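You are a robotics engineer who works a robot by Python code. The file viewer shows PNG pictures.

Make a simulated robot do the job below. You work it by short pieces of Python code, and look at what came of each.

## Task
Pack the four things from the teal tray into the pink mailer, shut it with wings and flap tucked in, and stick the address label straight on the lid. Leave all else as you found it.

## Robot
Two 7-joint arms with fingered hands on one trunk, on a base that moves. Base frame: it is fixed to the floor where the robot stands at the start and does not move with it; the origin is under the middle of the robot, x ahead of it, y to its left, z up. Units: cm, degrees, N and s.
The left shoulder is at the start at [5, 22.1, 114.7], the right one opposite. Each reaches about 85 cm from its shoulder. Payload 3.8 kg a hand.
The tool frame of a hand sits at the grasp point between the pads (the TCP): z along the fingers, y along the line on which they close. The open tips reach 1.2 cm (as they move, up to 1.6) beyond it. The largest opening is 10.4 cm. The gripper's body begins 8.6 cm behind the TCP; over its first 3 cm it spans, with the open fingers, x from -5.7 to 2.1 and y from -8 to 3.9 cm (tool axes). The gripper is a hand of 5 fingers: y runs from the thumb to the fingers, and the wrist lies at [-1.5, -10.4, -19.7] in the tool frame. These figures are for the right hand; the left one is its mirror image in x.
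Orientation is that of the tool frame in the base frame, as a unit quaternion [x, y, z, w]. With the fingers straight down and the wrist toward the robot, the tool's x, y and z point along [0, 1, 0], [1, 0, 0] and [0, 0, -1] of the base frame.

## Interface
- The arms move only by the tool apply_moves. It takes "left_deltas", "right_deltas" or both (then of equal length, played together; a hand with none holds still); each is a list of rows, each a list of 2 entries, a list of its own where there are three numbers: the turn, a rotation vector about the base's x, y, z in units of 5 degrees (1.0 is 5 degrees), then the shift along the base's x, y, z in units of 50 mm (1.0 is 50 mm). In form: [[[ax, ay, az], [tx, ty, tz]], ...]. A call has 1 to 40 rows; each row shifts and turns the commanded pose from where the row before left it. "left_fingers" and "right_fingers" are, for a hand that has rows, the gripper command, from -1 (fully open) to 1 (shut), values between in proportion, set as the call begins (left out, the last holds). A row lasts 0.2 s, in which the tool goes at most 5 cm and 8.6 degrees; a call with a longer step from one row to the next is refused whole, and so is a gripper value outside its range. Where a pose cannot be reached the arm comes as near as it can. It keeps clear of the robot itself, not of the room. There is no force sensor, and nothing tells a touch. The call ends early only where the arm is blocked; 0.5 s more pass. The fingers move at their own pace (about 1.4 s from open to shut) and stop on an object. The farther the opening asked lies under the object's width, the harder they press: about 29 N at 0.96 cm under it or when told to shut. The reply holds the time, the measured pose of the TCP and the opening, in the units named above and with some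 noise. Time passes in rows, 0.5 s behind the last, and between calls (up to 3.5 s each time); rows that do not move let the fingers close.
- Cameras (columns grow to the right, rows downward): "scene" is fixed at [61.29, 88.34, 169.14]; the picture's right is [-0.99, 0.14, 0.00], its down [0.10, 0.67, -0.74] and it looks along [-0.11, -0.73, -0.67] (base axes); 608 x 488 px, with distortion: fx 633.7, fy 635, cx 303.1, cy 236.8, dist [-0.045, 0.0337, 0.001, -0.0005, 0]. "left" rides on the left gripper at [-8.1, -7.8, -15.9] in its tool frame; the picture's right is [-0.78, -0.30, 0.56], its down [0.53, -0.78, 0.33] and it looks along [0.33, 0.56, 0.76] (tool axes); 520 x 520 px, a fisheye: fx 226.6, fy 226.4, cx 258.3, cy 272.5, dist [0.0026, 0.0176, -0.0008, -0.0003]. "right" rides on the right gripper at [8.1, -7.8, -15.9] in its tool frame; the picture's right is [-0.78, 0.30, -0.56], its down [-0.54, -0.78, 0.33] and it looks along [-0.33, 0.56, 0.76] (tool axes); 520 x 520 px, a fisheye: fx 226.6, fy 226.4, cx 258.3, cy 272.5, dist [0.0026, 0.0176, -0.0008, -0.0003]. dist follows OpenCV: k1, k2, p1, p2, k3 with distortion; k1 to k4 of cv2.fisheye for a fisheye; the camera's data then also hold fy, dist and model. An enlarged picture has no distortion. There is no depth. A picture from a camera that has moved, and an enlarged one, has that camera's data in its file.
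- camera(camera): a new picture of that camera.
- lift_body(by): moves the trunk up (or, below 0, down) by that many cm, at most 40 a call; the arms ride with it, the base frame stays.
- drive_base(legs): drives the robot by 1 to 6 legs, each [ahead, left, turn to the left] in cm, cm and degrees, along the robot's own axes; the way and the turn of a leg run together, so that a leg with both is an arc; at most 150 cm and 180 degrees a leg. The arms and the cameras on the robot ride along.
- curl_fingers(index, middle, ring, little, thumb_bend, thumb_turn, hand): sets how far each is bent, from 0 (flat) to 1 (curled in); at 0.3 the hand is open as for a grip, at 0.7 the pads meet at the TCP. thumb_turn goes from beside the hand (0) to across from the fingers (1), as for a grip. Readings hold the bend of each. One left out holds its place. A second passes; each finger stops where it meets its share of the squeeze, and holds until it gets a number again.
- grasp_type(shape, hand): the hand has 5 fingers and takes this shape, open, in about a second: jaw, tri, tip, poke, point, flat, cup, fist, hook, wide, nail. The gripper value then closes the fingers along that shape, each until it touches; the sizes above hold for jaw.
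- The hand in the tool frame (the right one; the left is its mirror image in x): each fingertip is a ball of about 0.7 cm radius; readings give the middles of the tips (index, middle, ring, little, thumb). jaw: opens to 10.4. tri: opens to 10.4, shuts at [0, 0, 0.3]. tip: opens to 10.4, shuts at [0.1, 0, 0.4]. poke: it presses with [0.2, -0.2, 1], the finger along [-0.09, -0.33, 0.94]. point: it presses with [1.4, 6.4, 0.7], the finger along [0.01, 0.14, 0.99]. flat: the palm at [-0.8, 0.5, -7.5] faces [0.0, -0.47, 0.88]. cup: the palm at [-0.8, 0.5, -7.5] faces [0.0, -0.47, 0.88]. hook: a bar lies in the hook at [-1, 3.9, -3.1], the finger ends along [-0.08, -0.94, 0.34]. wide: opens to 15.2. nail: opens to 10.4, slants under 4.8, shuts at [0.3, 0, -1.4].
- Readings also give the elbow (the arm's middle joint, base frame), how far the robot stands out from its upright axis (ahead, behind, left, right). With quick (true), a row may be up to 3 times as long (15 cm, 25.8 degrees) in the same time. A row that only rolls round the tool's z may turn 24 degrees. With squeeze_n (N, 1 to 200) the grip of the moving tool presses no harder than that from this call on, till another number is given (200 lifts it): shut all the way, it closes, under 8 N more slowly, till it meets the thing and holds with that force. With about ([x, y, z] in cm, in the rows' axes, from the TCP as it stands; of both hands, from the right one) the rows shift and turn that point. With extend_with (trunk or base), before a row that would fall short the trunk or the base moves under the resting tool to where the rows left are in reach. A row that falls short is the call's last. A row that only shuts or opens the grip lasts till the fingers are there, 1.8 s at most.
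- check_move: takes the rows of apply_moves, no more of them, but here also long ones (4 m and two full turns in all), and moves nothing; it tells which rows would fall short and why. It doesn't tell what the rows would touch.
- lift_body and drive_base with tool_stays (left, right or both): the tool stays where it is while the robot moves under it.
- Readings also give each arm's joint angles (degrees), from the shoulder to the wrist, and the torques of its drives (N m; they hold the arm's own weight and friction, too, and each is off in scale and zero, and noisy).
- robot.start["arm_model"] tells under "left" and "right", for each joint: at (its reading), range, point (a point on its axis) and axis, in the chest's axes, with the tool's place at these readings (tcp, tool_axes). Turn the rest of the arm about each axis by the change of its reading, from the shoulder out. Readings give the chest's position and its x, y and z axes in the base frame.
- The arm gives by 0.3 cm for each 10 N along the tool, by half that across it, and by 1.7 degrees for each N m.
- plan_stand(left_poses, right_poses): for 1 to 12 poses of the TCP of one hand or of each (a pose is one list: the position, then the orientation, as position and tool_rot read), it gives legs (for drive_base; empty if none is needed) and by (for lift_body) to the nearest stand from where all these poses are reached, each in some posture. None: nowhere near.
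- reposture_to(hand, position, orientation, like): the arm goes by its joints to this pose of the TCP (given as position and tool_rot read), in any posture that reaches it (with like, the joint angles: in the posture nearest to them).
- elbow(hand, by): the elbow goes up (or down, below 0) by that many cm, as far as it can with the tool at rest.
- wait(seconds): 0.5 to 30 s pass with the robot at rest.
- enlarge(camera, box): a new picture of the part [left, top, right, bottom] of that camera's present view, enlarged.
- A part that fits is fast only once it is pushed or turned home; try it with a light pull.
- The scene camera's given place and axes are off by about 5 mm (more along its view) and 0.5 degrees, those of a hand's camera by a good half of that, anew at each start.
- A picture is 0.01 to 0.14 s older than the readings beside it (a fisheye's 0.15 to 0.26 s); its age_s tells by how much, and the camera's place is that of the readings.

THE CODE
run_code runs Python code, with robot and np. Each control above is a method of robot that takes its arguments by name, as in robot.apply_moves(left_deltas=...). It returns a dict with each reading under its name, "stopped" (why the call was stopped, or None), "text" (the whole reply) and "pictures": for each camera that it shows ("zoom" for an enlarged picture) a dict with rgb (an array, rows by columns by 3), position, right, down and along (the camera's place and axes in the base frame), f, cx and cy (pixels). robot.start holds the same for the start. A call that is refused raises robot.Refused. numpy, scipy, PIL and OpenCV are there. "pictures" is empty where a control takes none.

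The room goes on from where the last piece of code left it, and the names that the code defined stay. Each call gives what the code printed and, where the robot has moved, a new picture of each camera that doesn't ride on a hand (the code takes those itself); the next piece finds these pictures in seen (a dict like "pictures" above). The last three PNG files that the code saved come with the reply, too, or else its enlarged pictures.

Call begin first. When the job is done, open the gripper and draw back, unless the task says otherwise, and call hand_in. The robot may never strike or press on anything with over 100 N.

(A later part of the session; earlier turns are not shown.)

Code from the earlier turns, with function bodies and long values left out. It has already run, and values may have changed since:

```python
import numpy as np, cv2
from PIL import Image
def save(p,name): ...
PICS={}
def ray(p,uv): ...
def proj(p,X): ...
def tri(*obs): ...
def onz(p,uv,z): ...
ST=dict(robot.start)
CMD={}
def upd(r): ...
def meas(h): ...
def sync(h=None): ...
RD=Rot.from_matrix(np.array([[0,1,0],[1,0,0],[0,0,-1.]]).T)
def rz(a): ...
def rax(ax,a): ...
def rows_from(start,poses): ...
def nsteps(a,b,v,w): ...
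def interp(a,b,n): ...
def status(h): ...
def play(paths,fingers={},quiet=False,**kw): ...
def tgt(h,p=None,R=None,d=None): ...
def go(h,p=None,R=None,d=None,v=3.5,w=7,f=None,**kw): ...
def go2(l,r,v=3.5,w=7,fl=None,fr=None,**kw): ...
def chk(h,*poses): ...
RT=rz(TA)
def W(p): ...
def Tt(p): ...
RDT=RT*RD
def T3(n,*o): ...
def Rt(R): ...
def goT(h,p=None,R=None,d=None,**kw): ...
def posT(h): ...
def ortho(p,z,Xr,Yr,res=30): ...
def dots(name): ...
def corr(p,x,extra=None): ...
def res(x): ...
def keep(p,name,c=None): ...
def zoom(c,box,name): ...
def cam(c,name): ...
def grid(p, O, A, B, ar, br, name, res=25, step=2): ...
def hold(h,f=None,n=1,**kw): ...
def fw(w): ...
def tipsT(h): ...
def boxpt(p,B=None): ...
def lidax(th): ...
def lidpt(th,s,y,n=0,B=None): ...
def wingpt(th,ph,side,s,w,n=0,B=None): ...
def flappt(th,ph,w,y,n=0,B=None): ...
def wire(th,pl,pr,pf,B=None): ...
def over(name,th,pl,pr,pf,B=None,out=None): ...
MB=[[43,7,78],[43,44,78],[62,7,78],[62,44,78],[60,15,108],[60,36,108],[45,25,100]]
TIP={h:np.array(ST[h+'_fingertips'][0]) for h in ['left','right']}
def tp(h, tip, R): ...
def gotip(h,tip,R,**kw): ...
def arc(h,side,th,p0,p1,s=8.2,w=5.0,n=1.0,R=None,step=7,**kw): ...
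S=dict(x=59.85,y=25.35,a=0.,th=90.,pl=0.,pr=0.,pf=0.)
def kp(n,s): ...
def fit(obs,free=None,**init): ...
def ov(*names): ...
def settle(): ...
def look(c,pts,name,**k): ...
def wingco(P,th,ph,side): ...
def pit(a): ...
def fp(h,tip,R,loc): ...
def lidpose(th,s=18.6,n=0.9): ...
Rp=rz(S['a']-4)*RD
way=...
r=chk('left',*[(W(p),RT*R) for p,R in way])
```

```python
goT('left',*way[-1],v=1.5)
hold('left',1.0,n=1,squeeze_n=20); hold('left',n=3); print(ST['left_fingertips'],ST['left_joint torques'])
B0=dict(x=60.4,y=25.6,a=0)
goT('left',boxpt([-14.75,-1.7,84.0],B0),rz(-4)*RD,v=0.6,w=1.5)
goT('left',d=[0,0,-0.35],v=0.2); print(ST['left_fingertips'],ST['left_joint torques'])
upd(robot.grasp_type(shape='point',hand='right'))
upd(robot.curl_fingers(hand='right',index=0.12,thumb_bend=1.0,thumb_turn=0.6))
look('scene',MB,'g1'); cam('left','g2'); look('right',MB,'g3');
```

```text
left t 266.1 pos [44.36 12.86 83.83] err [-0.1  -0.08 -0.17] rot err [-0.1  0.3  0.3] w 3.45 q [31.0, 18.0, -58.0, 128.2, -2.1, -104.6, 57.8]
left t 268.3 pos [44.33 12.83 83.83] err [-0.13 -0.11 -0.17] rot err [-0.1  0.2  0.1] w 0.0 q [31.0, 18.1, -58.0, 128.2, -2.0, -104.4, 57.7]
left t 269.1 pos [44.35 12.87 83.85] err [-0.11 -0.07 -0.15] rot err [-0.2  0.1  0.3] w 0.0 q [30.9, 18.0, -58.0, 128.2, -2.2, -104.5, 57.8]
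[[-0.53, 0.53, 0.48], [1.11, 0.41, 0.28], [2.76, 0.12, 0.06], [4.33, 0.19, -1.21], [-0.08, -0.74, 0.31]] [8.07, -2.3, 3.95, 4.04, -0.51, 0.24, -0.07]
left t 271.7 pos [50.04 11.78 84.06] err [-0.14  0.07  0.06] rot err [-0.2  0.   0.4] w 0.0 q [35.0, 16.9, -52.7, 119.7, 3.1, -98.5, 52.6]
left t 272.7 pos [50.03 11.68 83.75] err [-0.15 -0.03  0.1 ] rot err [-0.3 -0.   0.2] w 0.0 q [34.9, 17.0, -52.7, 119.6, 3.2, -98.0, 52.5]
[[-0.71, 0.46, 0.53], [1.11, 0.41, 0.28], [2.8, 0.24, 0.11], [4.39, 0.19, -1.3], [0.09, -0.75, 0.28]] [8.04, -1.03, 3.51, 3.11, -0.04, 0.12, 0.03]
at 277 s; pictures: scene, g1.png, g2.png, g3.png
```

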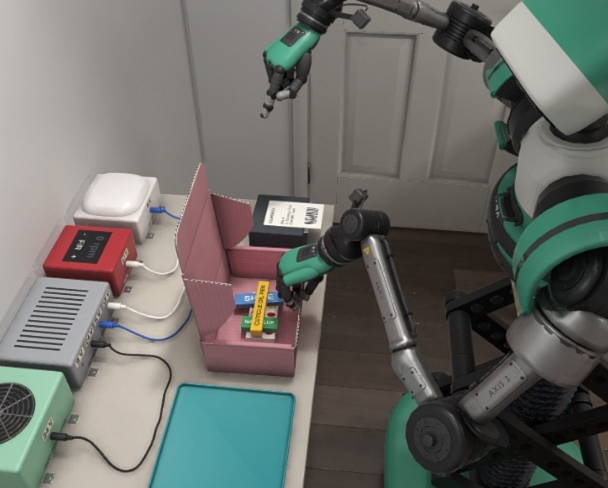

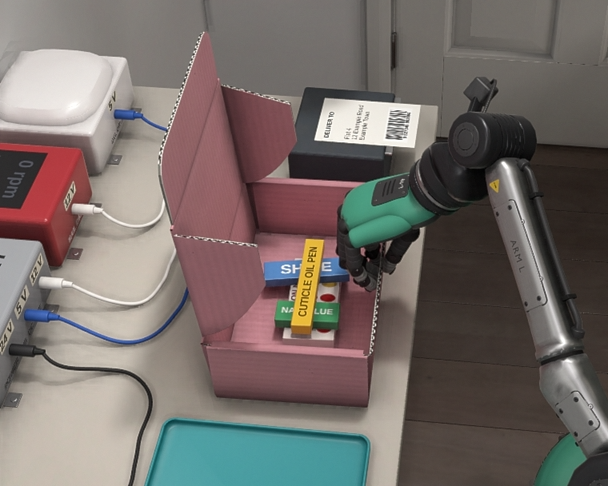

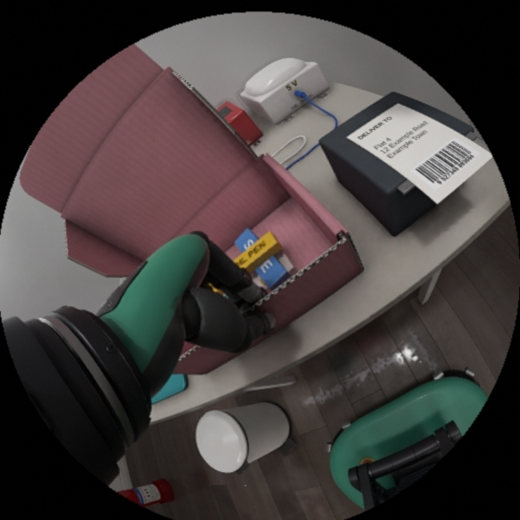

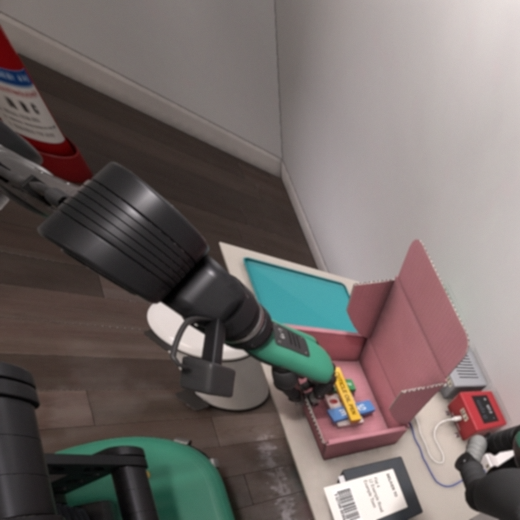

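```python
fit({'g1':{'FLt':(369,357),'FLb':(367,408),'BLt':(202,347),'BLb':(215,398),'wR':(290,102),'wL':(256,244),'lidL':(171,229),'BRt':(247,180)},
     'g2':{'lidR':(167,68),'lidL':(61,213),'wL':(69,258),'FRt':(348,232),'BRt':(264,154)}},x=60.4,free=['x','y','a','th','pl','pr'])
TIP['right']=np.array(ST['right_fingertips'][0]); print(TIP['right'])
RR=rz(84)*RD
def rl(th,s=10.5,y=-7.4,n=0.9): return tp('right',lidpt(th,s,y,n),RR)
way=[tp('right',[56,6,98],RR),tp('right',[64.5,9,96],RR),rl(110,y=-13),rl(110)]
r=chk('right',*way,rl(90),rl(60),rl(45),rl(20),rl(0)); assert 'every row' in r['text']
for w_ in way: go('right',*w_,v=3)
play({'right':[rl(t) for t in np.linspace(106,65,14)]})
S['th']=65
look('scene',MB,'g1'); cam('left','g2'); look('right',MB[:4]+[[50,25,104]],'g3'); ov('g1','g2','g3')
```

```text
{'x': 60.52, 'y': 26.2, 'a': 1.32, 'th': 96.99, 'pl': 99.07, 'pr': 90.4, 'pf': 1.85} rms 0.14
[0.74 6.07 0.2 ]
every row is in reach
right fingertips at the last pose, as now bent (base frame): [[53.5, 5.5, 86.7], [52.7, -1.4, 92.7], [54.0, -2.2, 93.0], [55.1, -2.6, 93.3], [51.3, 3.7, 90.4]]
right t 278.6 pos [ 54.33 -14.1   98.34] err [0.04 0.06 0.14] rot err [-0.2  0.   0.5] w 3.18 q [77.3, 51.8, -52.7, 79.7, 105.5, -89.1, -58.8]
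right t 279.9 pos [ 63.43 -13.12  96.21] err [0.16 0.26 0.01] rot err [-0.1  0.1  0.4] w 3.2 q [85.3, 31.3, -55.9, 48.4, 98.2, -90.4, -69.7]
right t 280.7 pos [65.37 -9.23 95.65] err [0.29 0.17 0.09] rot err [-0.3  0.1  0.2] w 3.2 q [86.0, 26.8, -58.4, 47.1, 98.1, -87.0, -67.4]
right t 281.6 pos [66.43 -3.76 95.44] err [ 0.07  0.19 -0.12] rot err [-0.5 -0.   0.2] w 3.21 q [85.4, 22.5, -58.7, 49.7, 95.9, -84.2, -61.7]
right t 284.9 pos [58.78 -2.03 95.93] err [0.27 0.08 0.03] rot err [-0.1  0.   0.2] w 3.52 q [78.0, 38.8, -58.1, 81.8, 98.2, -80.5, -47.0]
at 285 s; pictures: scene, g1.png, g2.png, g3.png
```

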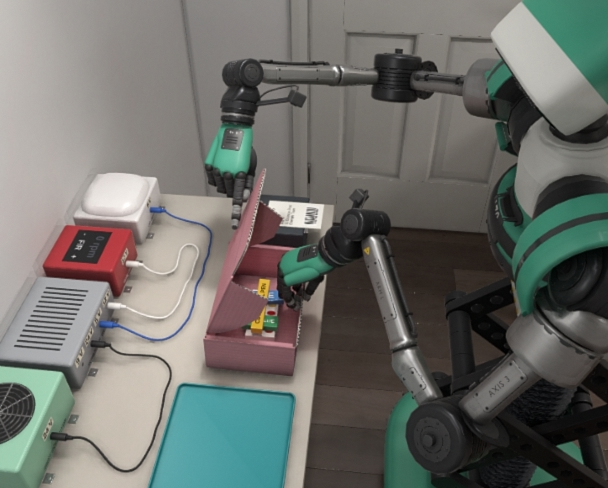

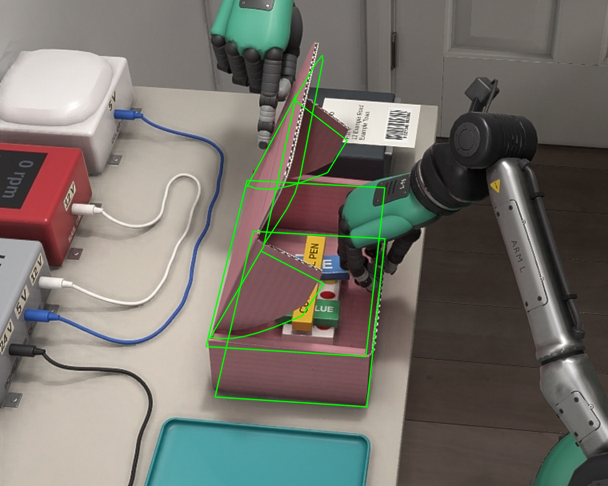

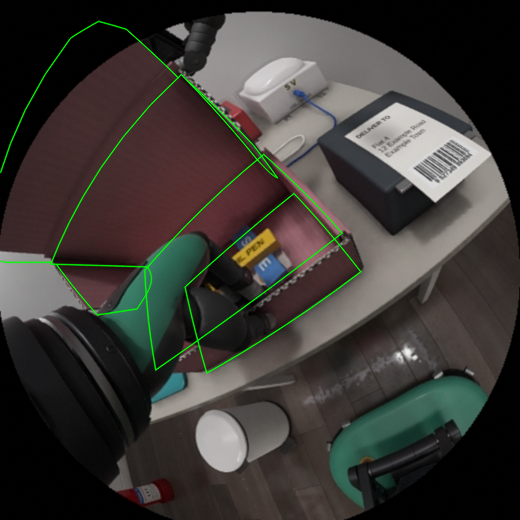

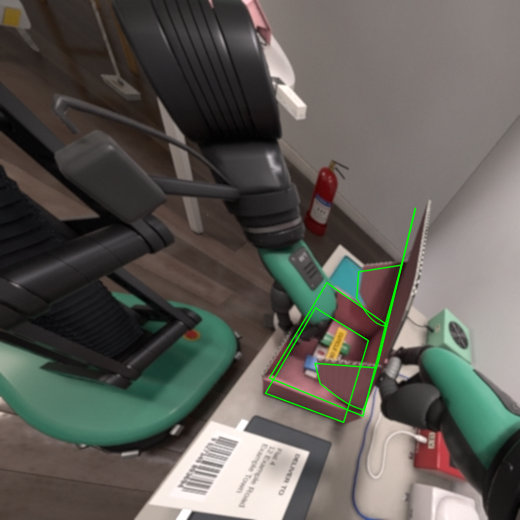

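```python
TIP['right']=np.array(ST['right_fingertips'][0]); print(TIP['right'])
def lidco(P,th):
    O=lidpt(th,0,0,0); A=np.stack([lidpt(th,*v)-O for v in np.eye(3)],1); return np.linalg.solve(A,np.array(P)-O).round(2)
print(lidco(tipsT('right')[0],65))
play({'right':[rl(t,s,y,n) for t,s,y,n in zip(np.linspace(65,60,6),np.linspace(11.3,9.2,6),np.linspace(-5.3,-6,6),np.linspace(1.3,1.0,6))]})
S['th']=60
look('scene',MB[:4]+[[50,25,104]],'g1'); look('left',[[60,14,86],[60,18,86],[50,13,86],[50,18,94]],'g2'); look('right',[[61,14,86],[61,18,86],[48,13,80],[50,18,94]],'g3'); ov('g1')
```

```text
[ 0.85  7.5  -0.56]
[11.   -5.87  1.48]
right t 286.9 pos [58.63 -1.93 93.65] err [ 0.31  0.17 -0.06] rot err [-0.2  0.2  0.1] w 4.06 q [75.6, 39.1, -58.3, 82.2, 97.3, -78.8, -48.0]
at 287 s; pictures: scene, g2.png, g3.png, g1.png
```

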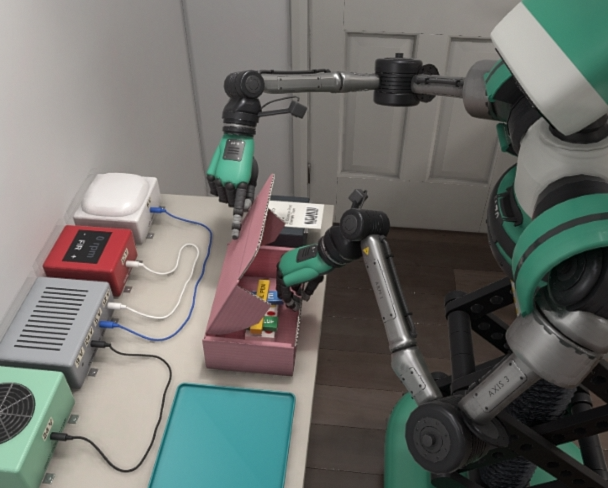

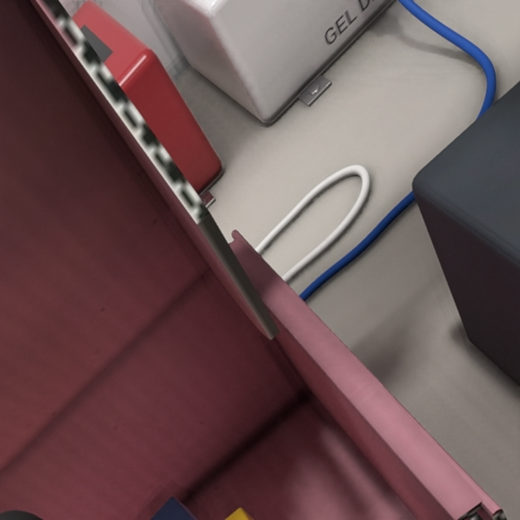

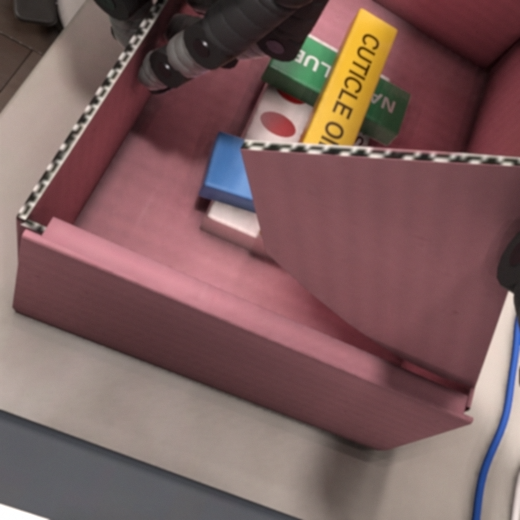

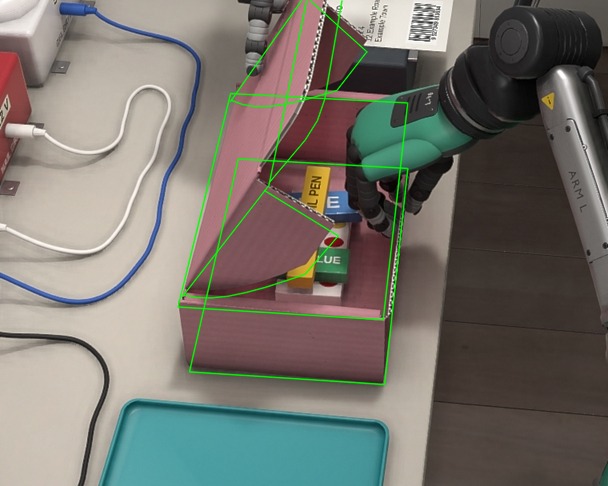

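```python
TIP['right']=np.array(ST['right_fingertips'][0]); print(TIP['right'],lidco(tipsT('right')[0],60))
play({'right':[rl(t,s,-5.3,0.95) for t,s in zip(np.linspace(59,45,8),np.linspace(9.4,8.4,8))]})
S['th']=45; print(ST['right_fingertips'][0])
look('scene',MB[:4]+[[50,25,104]],'g1'); cam('left','g2'); look('right',[[61,14,86],[61,18,86],[44,13,80],[48,18,98]],'g3'); ov('g1')
```

```text
[ 0.95  8.33 -1.11] [ 9.48 -4.92  1.45]
right t 289.5 pos [57.14 -1.8  91.48] err [0.35 0.08 0.18] rot err [ 0.1 -0.  -0. ] w 4.14 q [71.7, 42.0, -58.2, 86.8, 96.7, -76.0, -47.7]
[0.78, 8.56, -1.35]
at 290 s; pictures: scene, g2.png, g3.png, g1.png
```

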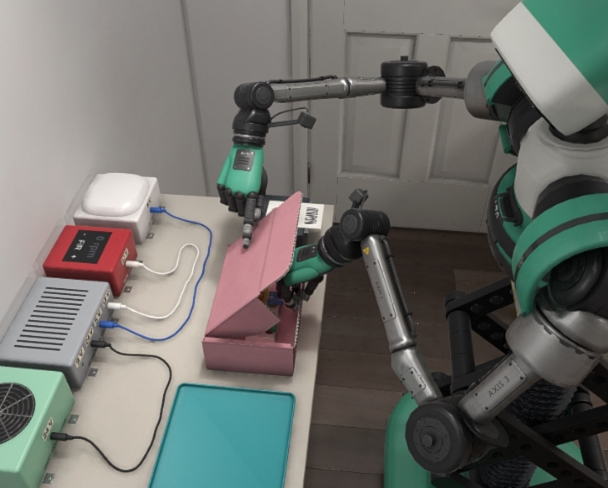

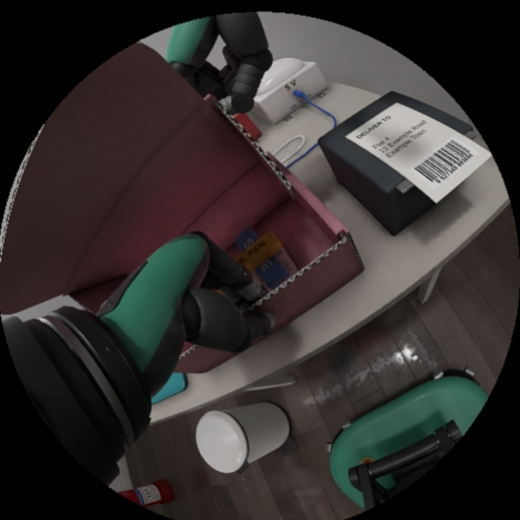

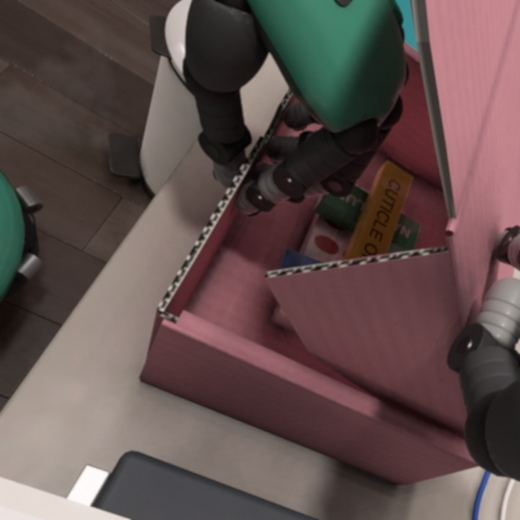

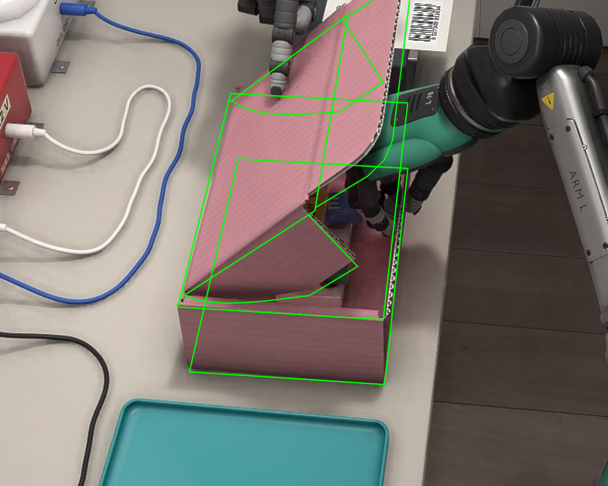

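```python
play({'right':[rl(t,s,-5.3,0.95) for t,s in zip(np.linspace(44,41.5,3),np.linspace(8.2,7.8,3))]})
goT('left',d=[0,0,0.25],v=0.3)
hold('left',fw(2.5),n=2)
look('scene',MB[:4]+[[50,25,104]],'g1'); S['th']=44; ov('g1')
p=Tt(CMD['left'][0]); print(p)
way=[(p+[-0.3,0,3.2],rz(-4)*pit(10)*RD),(p+[-4.5,1,3.6],rz(-8)*pit(10)*RD),([40,32,88],rz(-25)*pit(5)*RD),([40,42,88],rz(-50)*RD),([47,50,92],rz(-70)*RD)]
r=chk('left',*[(W(p),RT*R) for p,R in way])
```

```text
right t 291.3 pos [57.22 -1.86 90.65] err [0.38 0.03 0.08] rot err [ 0.1 -0.  -0. ] w 4.06 q [71.1, 41.7, -58.4, 86.3, 96.3, -75.3, -48.3]
left t 292.1 pos [50.05 11.66 83.72] err [-0.13 -0.05 -0.18] rot err [-0.2  0.1  0.3] w 0.0 q [35.0, 16.9, -52.7, 119.6, 3.2, -98.3, 52.5]
left t 294.0 pos [50.02 11.69 83.75] err [-0.16 -0.02 -0.15] rot err [-0.2  0.1  0.3] w 2.46 q [35.0, 16.8, -52.7, 119.7, 3.2, -98.4, 52.5]
[45.65 23.9  83.9 ]
every row is in reach
left fingertips at the last pose, as now bent (base frame): [[57.5, 34.6, 91.5], [59.1, 34.7, 91.5], [60.8, 34.9, 91.9], [62.4, 34.8, 93.2], [57.7, 38.6, 91.6]]
at 295 s; pictures: scene, g1.png
```

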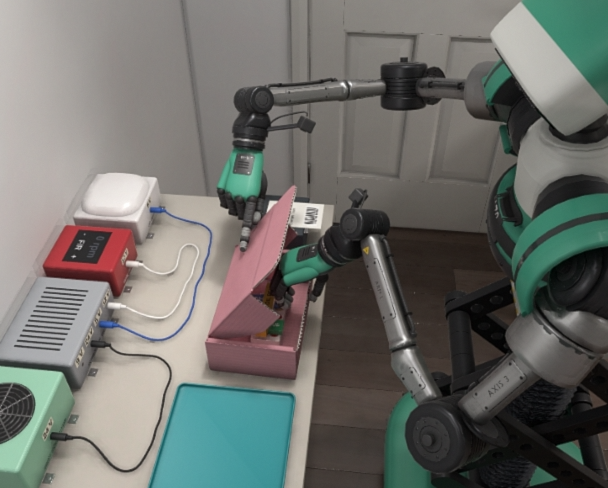

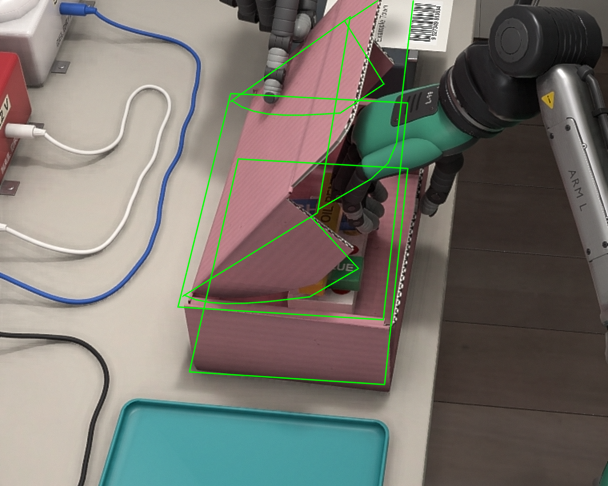

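```python
print(ST['right_fingertips'][0],tipsT('right')[0],tipsT('left'))
look('left',[[42,20,84],[48,20,84],[42,27,84],[48,27,86]],'g2'); look('right',[[61,14,86],[61,18,86],[42,13,80],[42,25,86],[48,18,98]],'g3'); look('scene',MB[:4]+[[50,25,104]],'g1');
```

```text
[0.62, 8.7, -1.52] [56.08 21.24 92.05] [[47.49 23.19 83.36]
 [47.62 24.73 83.22]
 [47.68 26.51 83.7 ]
 [47.94 27.98 84.89]
 [43.49 23.98 83.46]]
at 295 s; pictures: g2.png, g3.png, g1.png
```

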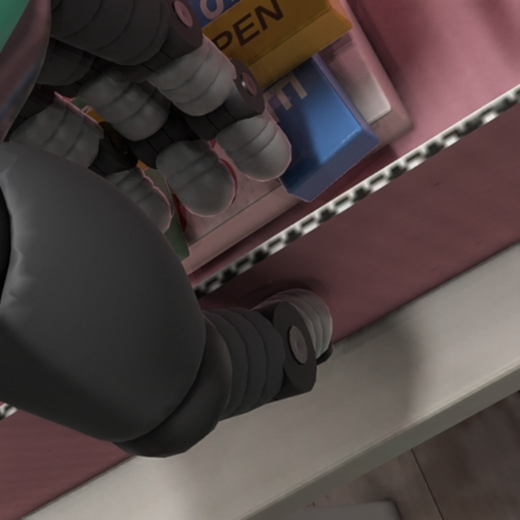

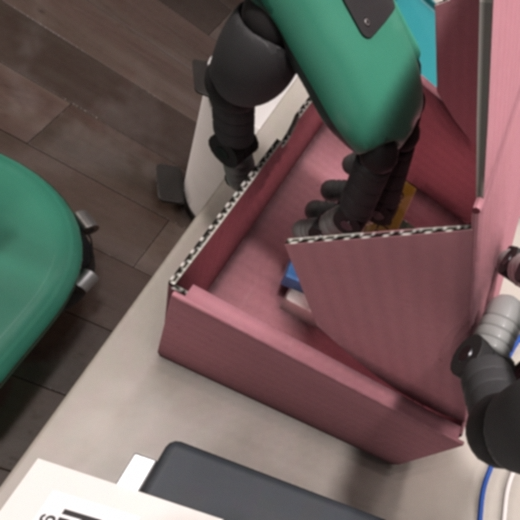

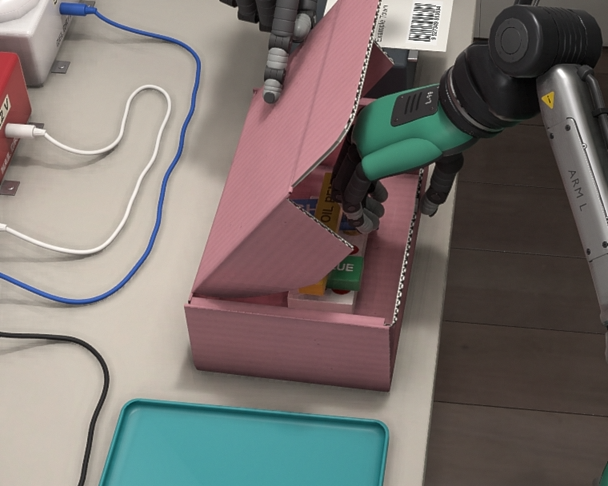

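```python
goT('left',d=[-0.8,0,0],v=0.2)
upd(robot.wait(seconds=1.5))
look('scene',MB[:4]+[[50,25,104]],'g4'); look('left',[[41,20,84],[48,20,84],[41,27,84],[48,27,86]],'g2')
print(ST['right_fingertips'][0])
Image.fromarray(cv2.addWeighted(PICS['g1']['rgb'],.5,PICS['g4']['rgb'],.5,0)).save('d.png')
```

```text
left t 295.8 pos [49.26 11.75 83.82] err [-0.15 -0.16 -0.08] rot err [-0.2  0.1  0.3] w 2.39 q [34.3, 17.1, -53.2, 121.0, 2.6, -99.1, 52.9]
[0.63, 8.82, -1.55]
at 298 s; pictures: scene, g4.png, g2.png, d.png
```

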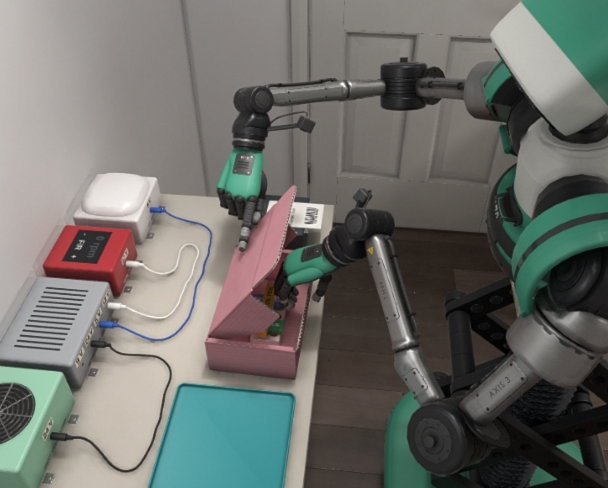

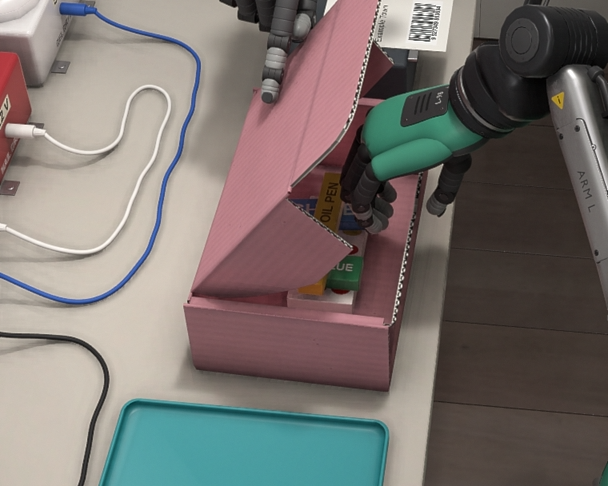

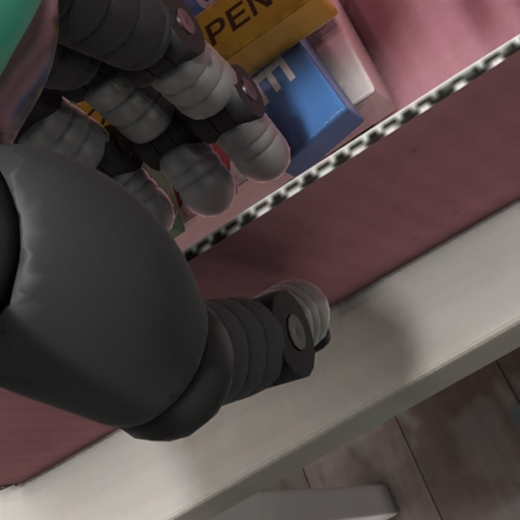

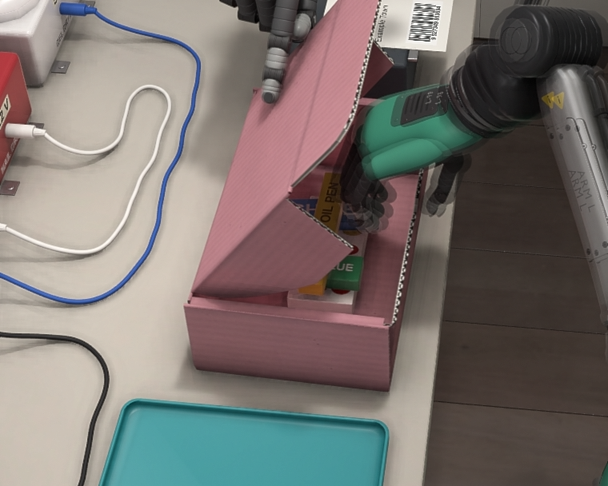

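```python
p=Tt(CMD['left'][0])+[-0.3,0,0]
way=[(p+[0,0,3.3],rz(-4)*pit(10)*RD),(p+[-4.2,1,3.7],rz(-8)*pit(10)*RD),([39,32,88],rz(-28)*pit(5)*RD)]
r=chk('left',*[(W(p),RT*R) for p,R in way]); assert 'every row' in r['text']
goT('left',*way[0],v=0.8,w=3); goT('left',*way[1],v=1.5); goT('left',*way[2],v=2)
look('scene',MB[:4]+[[50,25,104]],'g1'); look('left',[[43,13,78],[43,36,86],[52,14,98],[50,34,98],[58,14,86]],'g2');
```

```text
left hand would fall short: row 3 (row 3: joint 4 at its end (1 is at the shoulder); short by 2.5 cm and 7.0 degrees; the last pose is in reach with the trunk moved by 5.0 cm; with extend_with the robot looks for a place from which the rows are in reach)
left fingertips at the last pose, as now bent (base frame): [[46.7, 19.4, 87.7], [47.9, 20.6, 87.7], [49.0, 21.9, 88.1], [50.1, 23.0, 89.4], [44.2, 22.5, 87.4]]
Traceback (most recent call last):
  File "code68", line 4, in <module>
    r=chk('left',*[(W(p),RT*R) for p,R in way]); assert 'every row' in r['text']
                                                        ^^^^^^^^^^^^^^^^^^^^^^^^
AssertionError
at 298 s; pictures: scene
```

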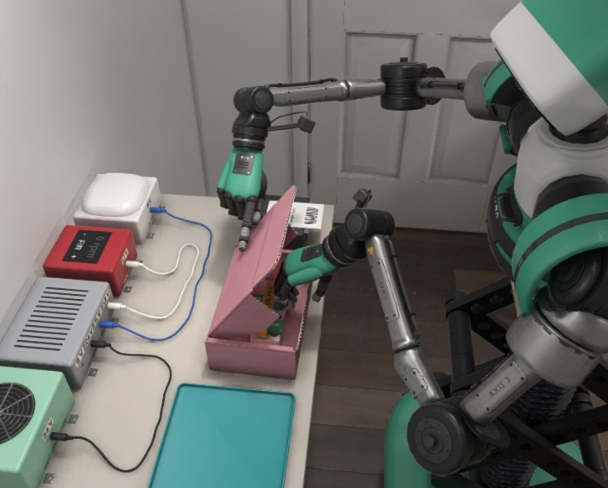

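```python
way=[(p+[0,0,3.3],rz(-4)*pit(10)*RD),([38,23,87.5],rz(-4)*pit(10)*RD),([34,22.5,86],rz(-4)*pit(10)*RD),([34,22.5,80.5],rz(-4)*pit(3)*RD),([37,22.5,80.5],rz(-4)*pit(3)*RD)]
r=chk('left',*[(W(p),RT*R) for p,R in way])
if 'every row' in r['text']:
    goT('left',*way[0],v=0.8,w=3); goT('left',*way[1],v=1.5); goT('left',*way[2],v=2)
    upd(robot.grasp_type(shape='point',hand='left'))
    upd(robot.curl_fingers(hand='left',index=0.12,thumb_bend=1.0,thumb_turn=0.6)); upd(robot.wait(seconds=2)); print(ST['left_fingertips'])
    look('scene',MB[:4]+[[50,25,104],[30,25,90]],'g1'); look('left',[[43,13,78],[43,30,86],[52,14,98],[58,14,86]],'g2');
```

```text
every row is in reach
left fingertips at the last pose, as now bent (base frame): [[43.0, 11.3, 80.1], [43.6, 12.9, 80.1], [44.1, 14.5, 80.5], [44.7, 15.9, 81.8], [39.4, 13.1, 80.0]]
left t 299.3 pos [49.05 12.02 87.05] err [-0.07  0.04 -0.15] rot err [-0.1  0.1  0.1] w 2.39 q [35.0, 20.0, -57.1, 127.8, -5.4, -98.2, 55.8]
left t 300.6 pos [42.47 12.78 87.49] err [-0.08  0.03 -0.01] rot err [-0.1 -0.1  0.1] w 2.39 q [30.8, 19.0, -64.4, 135.9, -13.5, -105.7, 58.6]
left t 301.6 pos [38.41 13.21 85.87] err [-0.14 -0.06 -0.13] rot err [-0.1 -0.1  0.3] w 2.36 q [28.4, 19.5, -71.7, 138.2, -19.7, -107.9, 62.4]
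[[-0.84, 8.3, -1.12], [0.88, -0.69, -5.69], [2.52, -0.96, -6.16], [3.71, -0.99, -6.58], [-2.17, 3.53, -3.49]]
at 307 s; pictures: scene, g1.png, g2.png
```

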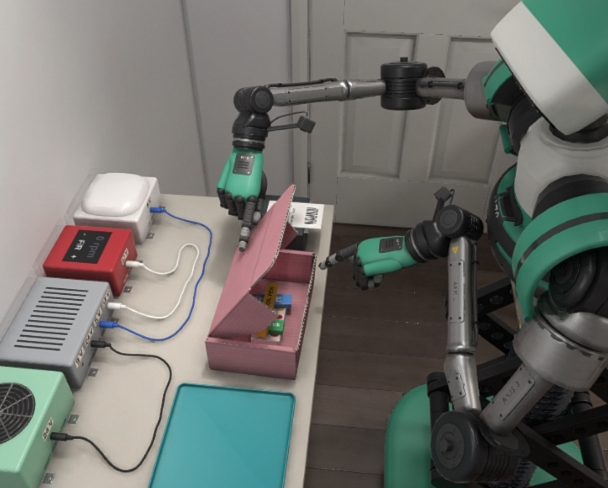

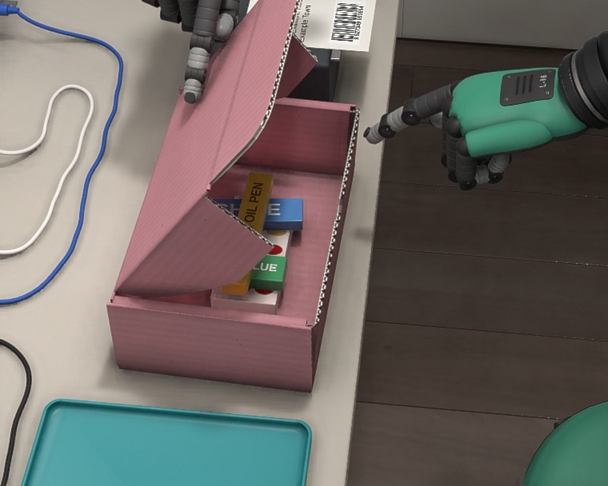

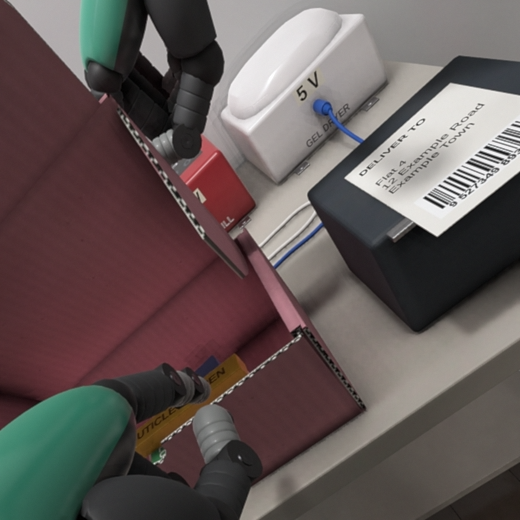

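```python
fit({'g1':{'FLt':(314,327),'FLb':(310,391),'BLt':(108,304),'BLb':(120,368),'FRt':(356,106),'wL':(273,246),'lidL':(209,190),'wR':(316,56)},
     'g2':{'FRt':(306,329),'FRb':(365,409),'BRt':(243,229),'lidR':(103,95),'wR':(195,218)}},th=52,x=59.4,free=['x','y','a','th','pl','pr'])
TIP['left']=np.array(ST['left_fingertips'][0]); TIP['right']=np.array(ST['right_fingertips'][0])
print(lidco(tipsT('right')[0],S['th']))
RS=rz(-4)*pit(3)*RD
gotip('left',boxpt([-16.8,-4,81.5]),RS,v=1.5)
gotip('left',boxpt([-15.75,-4,81.5]),RS,v=0.4)
co=lidco(tipsT('right')[0],S['th'])
play({'right':[rl(t,co[0]-0.3*k,co[1],0.95) for t,k in zip(np.linspace(S['th']-2,22,14),np.linspace(0,1,14))]})
S['th']=22
look('scene',MB[:4]+[[50,25,100],[35,25,90]],'g1'); look('left',[[43,13,78],[43,30,86],[42,14,94],[58,14,86]],'g2'); ov('g1','g2')
```

```text
{'x': 59.21, 'y': 25.81, 'a': -2.06, 'th': 58.8, 'pl': 96.23, 'pr': 89.79, 'pf': 1.85} rms 0.15
[ 6.89 -4.57  0.71]
left t 308.3 pos [39.01 14.5  79.78] err [ 0.01 -0.02 -0.17] rot err [-0.1  0.2  0.2] w 3.91 q [23.4, 24.8, -67.7, 133.4, -13.2, -99.1, 64.1]
left t 309.4 pos [39.91 14.22 79.9 ] err [-0.1  -0.   -0.05] rot err [-0.2  0.2  0.3] w 3.9 q [24.8, 24.7, -67.1, 132.3, -11.6, -98.5, 64.1]
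right t 312.7 pos [54.73 -0.93 87.75] err [0.27 0.13 0.15] rot err [ 0.3 -0.3 -0.1] w 4.69 q [67.0, 45.8, -60.3, 92.9, 95.6, -70.4, -47.2]
at 313 s; pictures: scene, g1.png, g2.png
```

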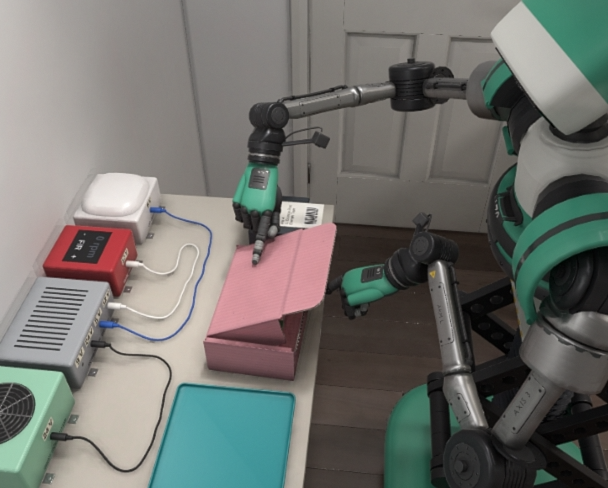

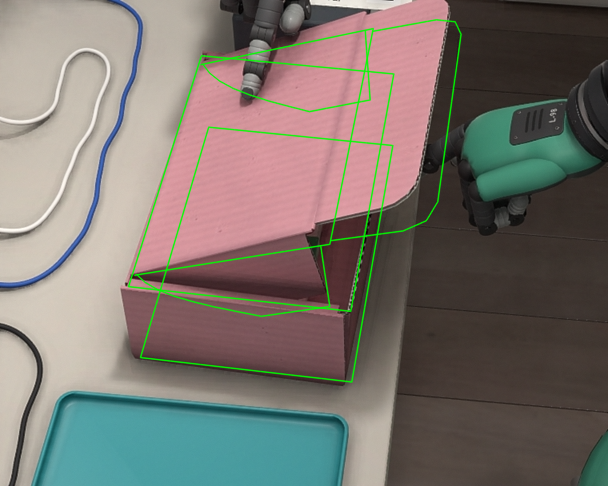

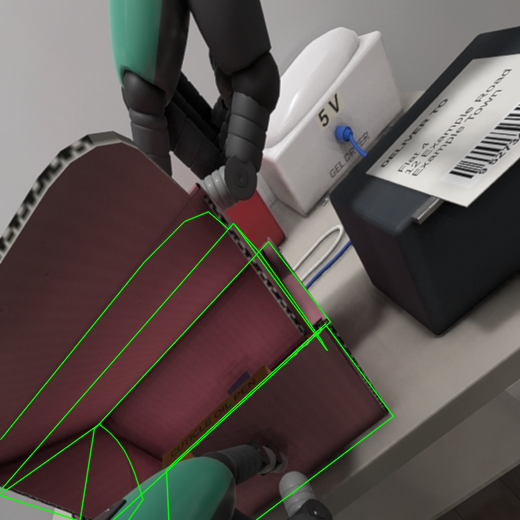

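```python
print(ST['right_fingertips'][0])
goT('left',[32.5,20.5,81],rz(0)*RD,v=1.5)
upd(robot.curl_fingers(hand='left',index=1.0,thumb_bend=0.3,thumb_turn=1.0)); upd(robot.wait(seconds=2)); print(ST['left_fingertips'],ST['left_bend'])
TH=np.array(ST['left_fingertips'][4])
def th_pose(tip,p=35,yaw=0): return fp('left',tip,rz(yaw)*pit(p)*RD,TH)
way=[(W([32.5,20.5,90]),RDT),(W([40,23,93]),RT*pit(10)*RD),th_pose([45.5,25.5,90],25),th_pose([45.5,25.5,86.7],25),th_pose([39.5,25.5,88],25),th_pose([39.5,25.5,86.7],25),th_pose([41.5,25.5,82],35),th_pose([44,25.5,83],35),th_pose([45,25.5,89],30)]
r=chk('left',*way)
look('scene',MB[:4]+[[50,25,100],[28,25,90]],'g1');
```

```text
[0.35, 9.14, -1.88]
left t 314.3 pos [36.37 11.74 80.95] err [-0.23  0.03 -0.05] rot err [-0.3 -0.   0.4] w 3.97 q [24.4, 14.8, -70.2, 129.4, -15.5, -108.1, 66.1]
[[-0.39, -1.14, -0.9], [0.88, -0.69, -5.69], [2.52, -0.96, -6.16], [3.71, -1.02, -6.76], [-0.08, -5.98, 0.18]] [0.78, 1.0, 1.0, 1.0, 0.33, 0.97]
every row is in reach
left fingertips at the last pose, as now bent (base frame): [[53.3, 12.1, 92.3], [51.7, 13.9, 96.6], [51.6, 15.6, 96.9], [51.6, 16.8, 97.3], [49.8, 13.3, 88.9]]
at 318 s; pictures: scene, g1.png
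```

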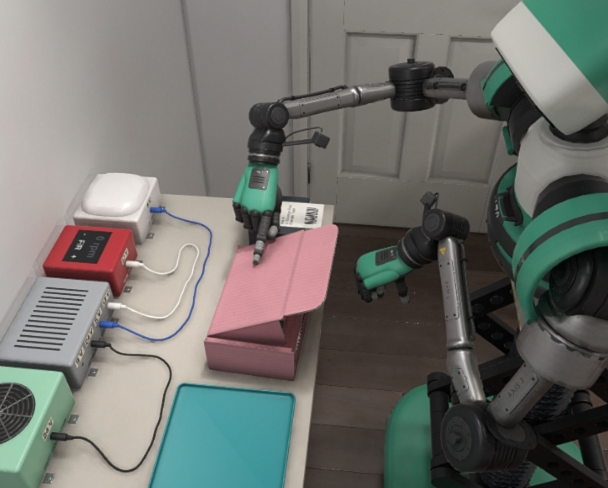

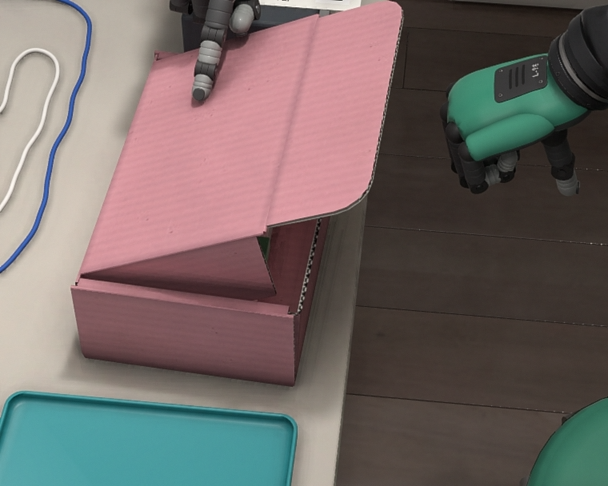

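```python
TIP['right']=np.array(ST['right_fingertips'][0])
fit({'g1':{'FLt':(295,316),'FLb':(294,385),'BLt':(72,287),'BLb':(87,359),'lidL':(268,231),'BRt':(155,52)}},th=30,free=['x','y','a','th'])
co=lidco(tipsT('right')[0],S['th']); print(co)
play({'right':[rl(t,co[0]+0.3*k,co[1],co[2]) for t,k in zip(np.linspace(S['th']-2,9,9),np.linspace(0,1,9))]})
print(ST['right_fingertips'][0],ST['left_fingertips'][0]); S['th']=9
look('scene',MB[:4]+[[50,25,100],[28,25,90]],'g1'); ov('g1'); cam('left','g2'); cam('right','g3');
```

```text
{'x': 59.14, 'y': 25.8, 'a': -3.52, 'th': 27.79, 'pl': 96.23, 'pr': 89.79, 'pf': 1.85} rms 0.11
[ 6.29 -4.55  0.81]
right t 320.4 pos [53.69 -0.71 86.05] err [0.24 0.04 0.16] rot err [ 0.1 -0.  -0. ] w 4.7 q [64.7, 47.0, -60.7, 94.9, 94.6, -68.5, -47.2]
[0.22, 9.08, -1.86] [-0.42, -1.87, -3.69]
at 321 s; pictures: scene, g1.png, g2.png, g3.png
```

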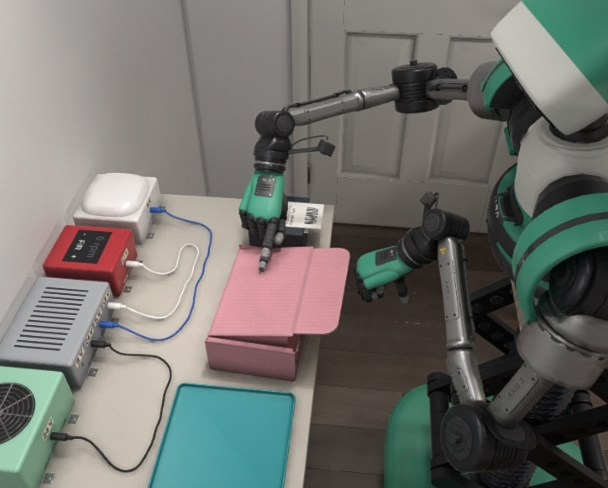

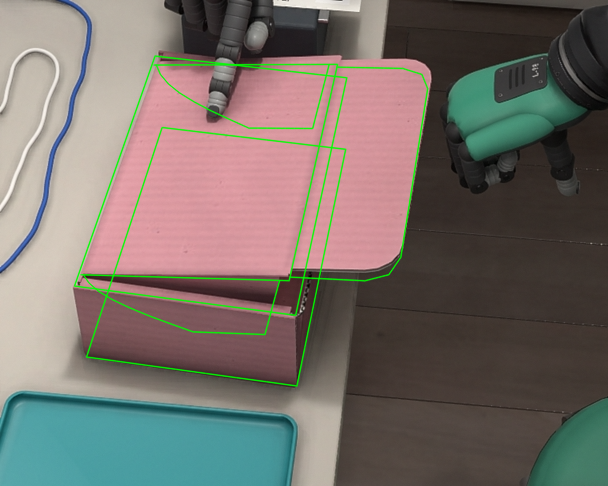

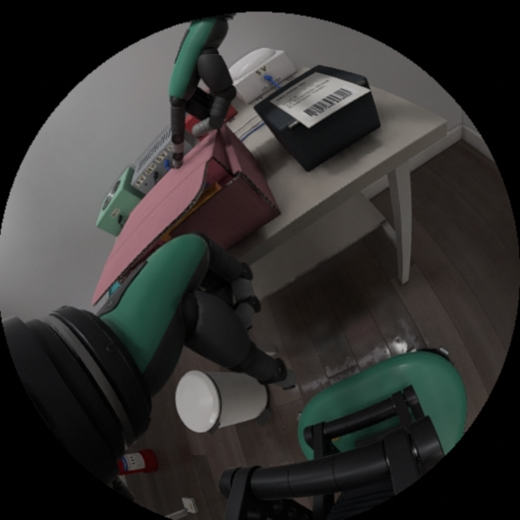

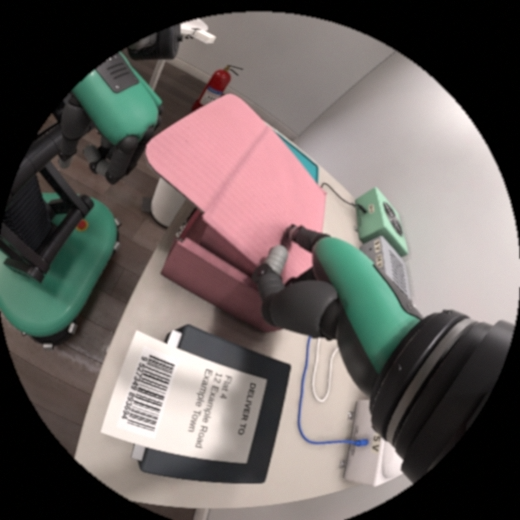

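```python
way=[(W([31.6,20.3,82]),RDT),(W([31.6,20.3,91.5]),RDT),(W([42,23,94]),RT*pit(10)*RD),th_pose(boxpt([-13.6,0,91]),25)]
r=chk('left',*way); assert 'every row' in r['text']
for w_ in way: go('left',*w_,v=2.5)
go('left',*th_pose(boxpt([-13.6,0,88.8]),25),v=0.8)
go('left',*th_pose(boxpt([-14.0,0,86.9]),25),v=0.5)
goT('right',d=[0,-2,5],v=1.5)
print(ST['left_fingertips'])
upd(robot.grasp_type(shape='jaw',hand='right'))
S['th']=0
look('scene',MB[:4]+[[50,25,100],[35,25,90]],'g1'); look('left',[[37,13,86],[37,30,86],[44,13,78],[60,14,86]],'g2'); look('right',MB[:4]+[[37,15,86]],'g3'); ov('g1','g2','g3')
```

```text
every row is in reach
left fingertips at the last pose, as now bent (base frame): [[52.6, 13.5, 96.7], [53.1, 14.7, 98.5], [53.1, 16.4, 98.8], [53.2, 17.6, 99.2], [50.6, 14.3, 90.9]]
left t 321.7 pos [35.55 11.77 81.9 ] err [-0.13  0.03 -0.1 ] rot err [-0.3  0.   0.3] w 5.35 q [24.3, 13.8, -71.1, 131.0, -16.4, -110.5, 65.8]
left t 324.8 pos [35.65 11.89 91.38] err [-0.03  0.15 -0.12] rot err [-0.2  0.1  0.2] w 6.59 q [106.3, 12.9, -100.8, 136.8, 58.3, -99.3, 124.7]
left t 326.5 pos [46.32 11.96 93.96] err [-0.1   0.21 -0.04] rot err [-0.2  0.1  0.3] w 6.59 q [110.3, 23.4, -105.7, 132.1, 47.1, -91.5, 113.2]
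left t 327.9 pos [55.98 13.18 93.68] err [ 0.    0.07 -0.01] rot err [-0.2 -0.1  0.1] w 6.59 q [112.4, 29.1, -116.8, 128.1, 26.1, -85.0, 113.8]
left t 329.0 pos [56.01 13.11 91.45] err [ 0.03 -0.   -0.04] rot err [-0.3 -0.   0. ] w 6.6 q [109.6, 28.3, -118.5, 126.9, 22.7, -84.9, 115.2]
left t 330.4 pos [55.62 13.18 89.7 ] err [ 0.02 -0.06  0.11] rot err [-0.3  0.1 -0.1] w 6.82 q [107.2, 27.5, -119.6, 126.3, 20.2, -85.6, 116.5]
right t 331.7 pos [53.13 -2.64 90.95] err [0.18 0.05 0.06] rot err [-0.4 -0.1  0.2] w 4.72 q [68.2, 49.7, -57.6, 96.7, 97.9, -74.0, -46.0]
[[-0.55, -0.52, -5.74], [0.88, -0.69, -5.69], [2.52, -0.96, -6.16], [3.71, -1.02, -6.76], [-0.25, -6.59, 0.0]]
at 334 s; pictures: scene, g1.png, g2.png, g3.png
```

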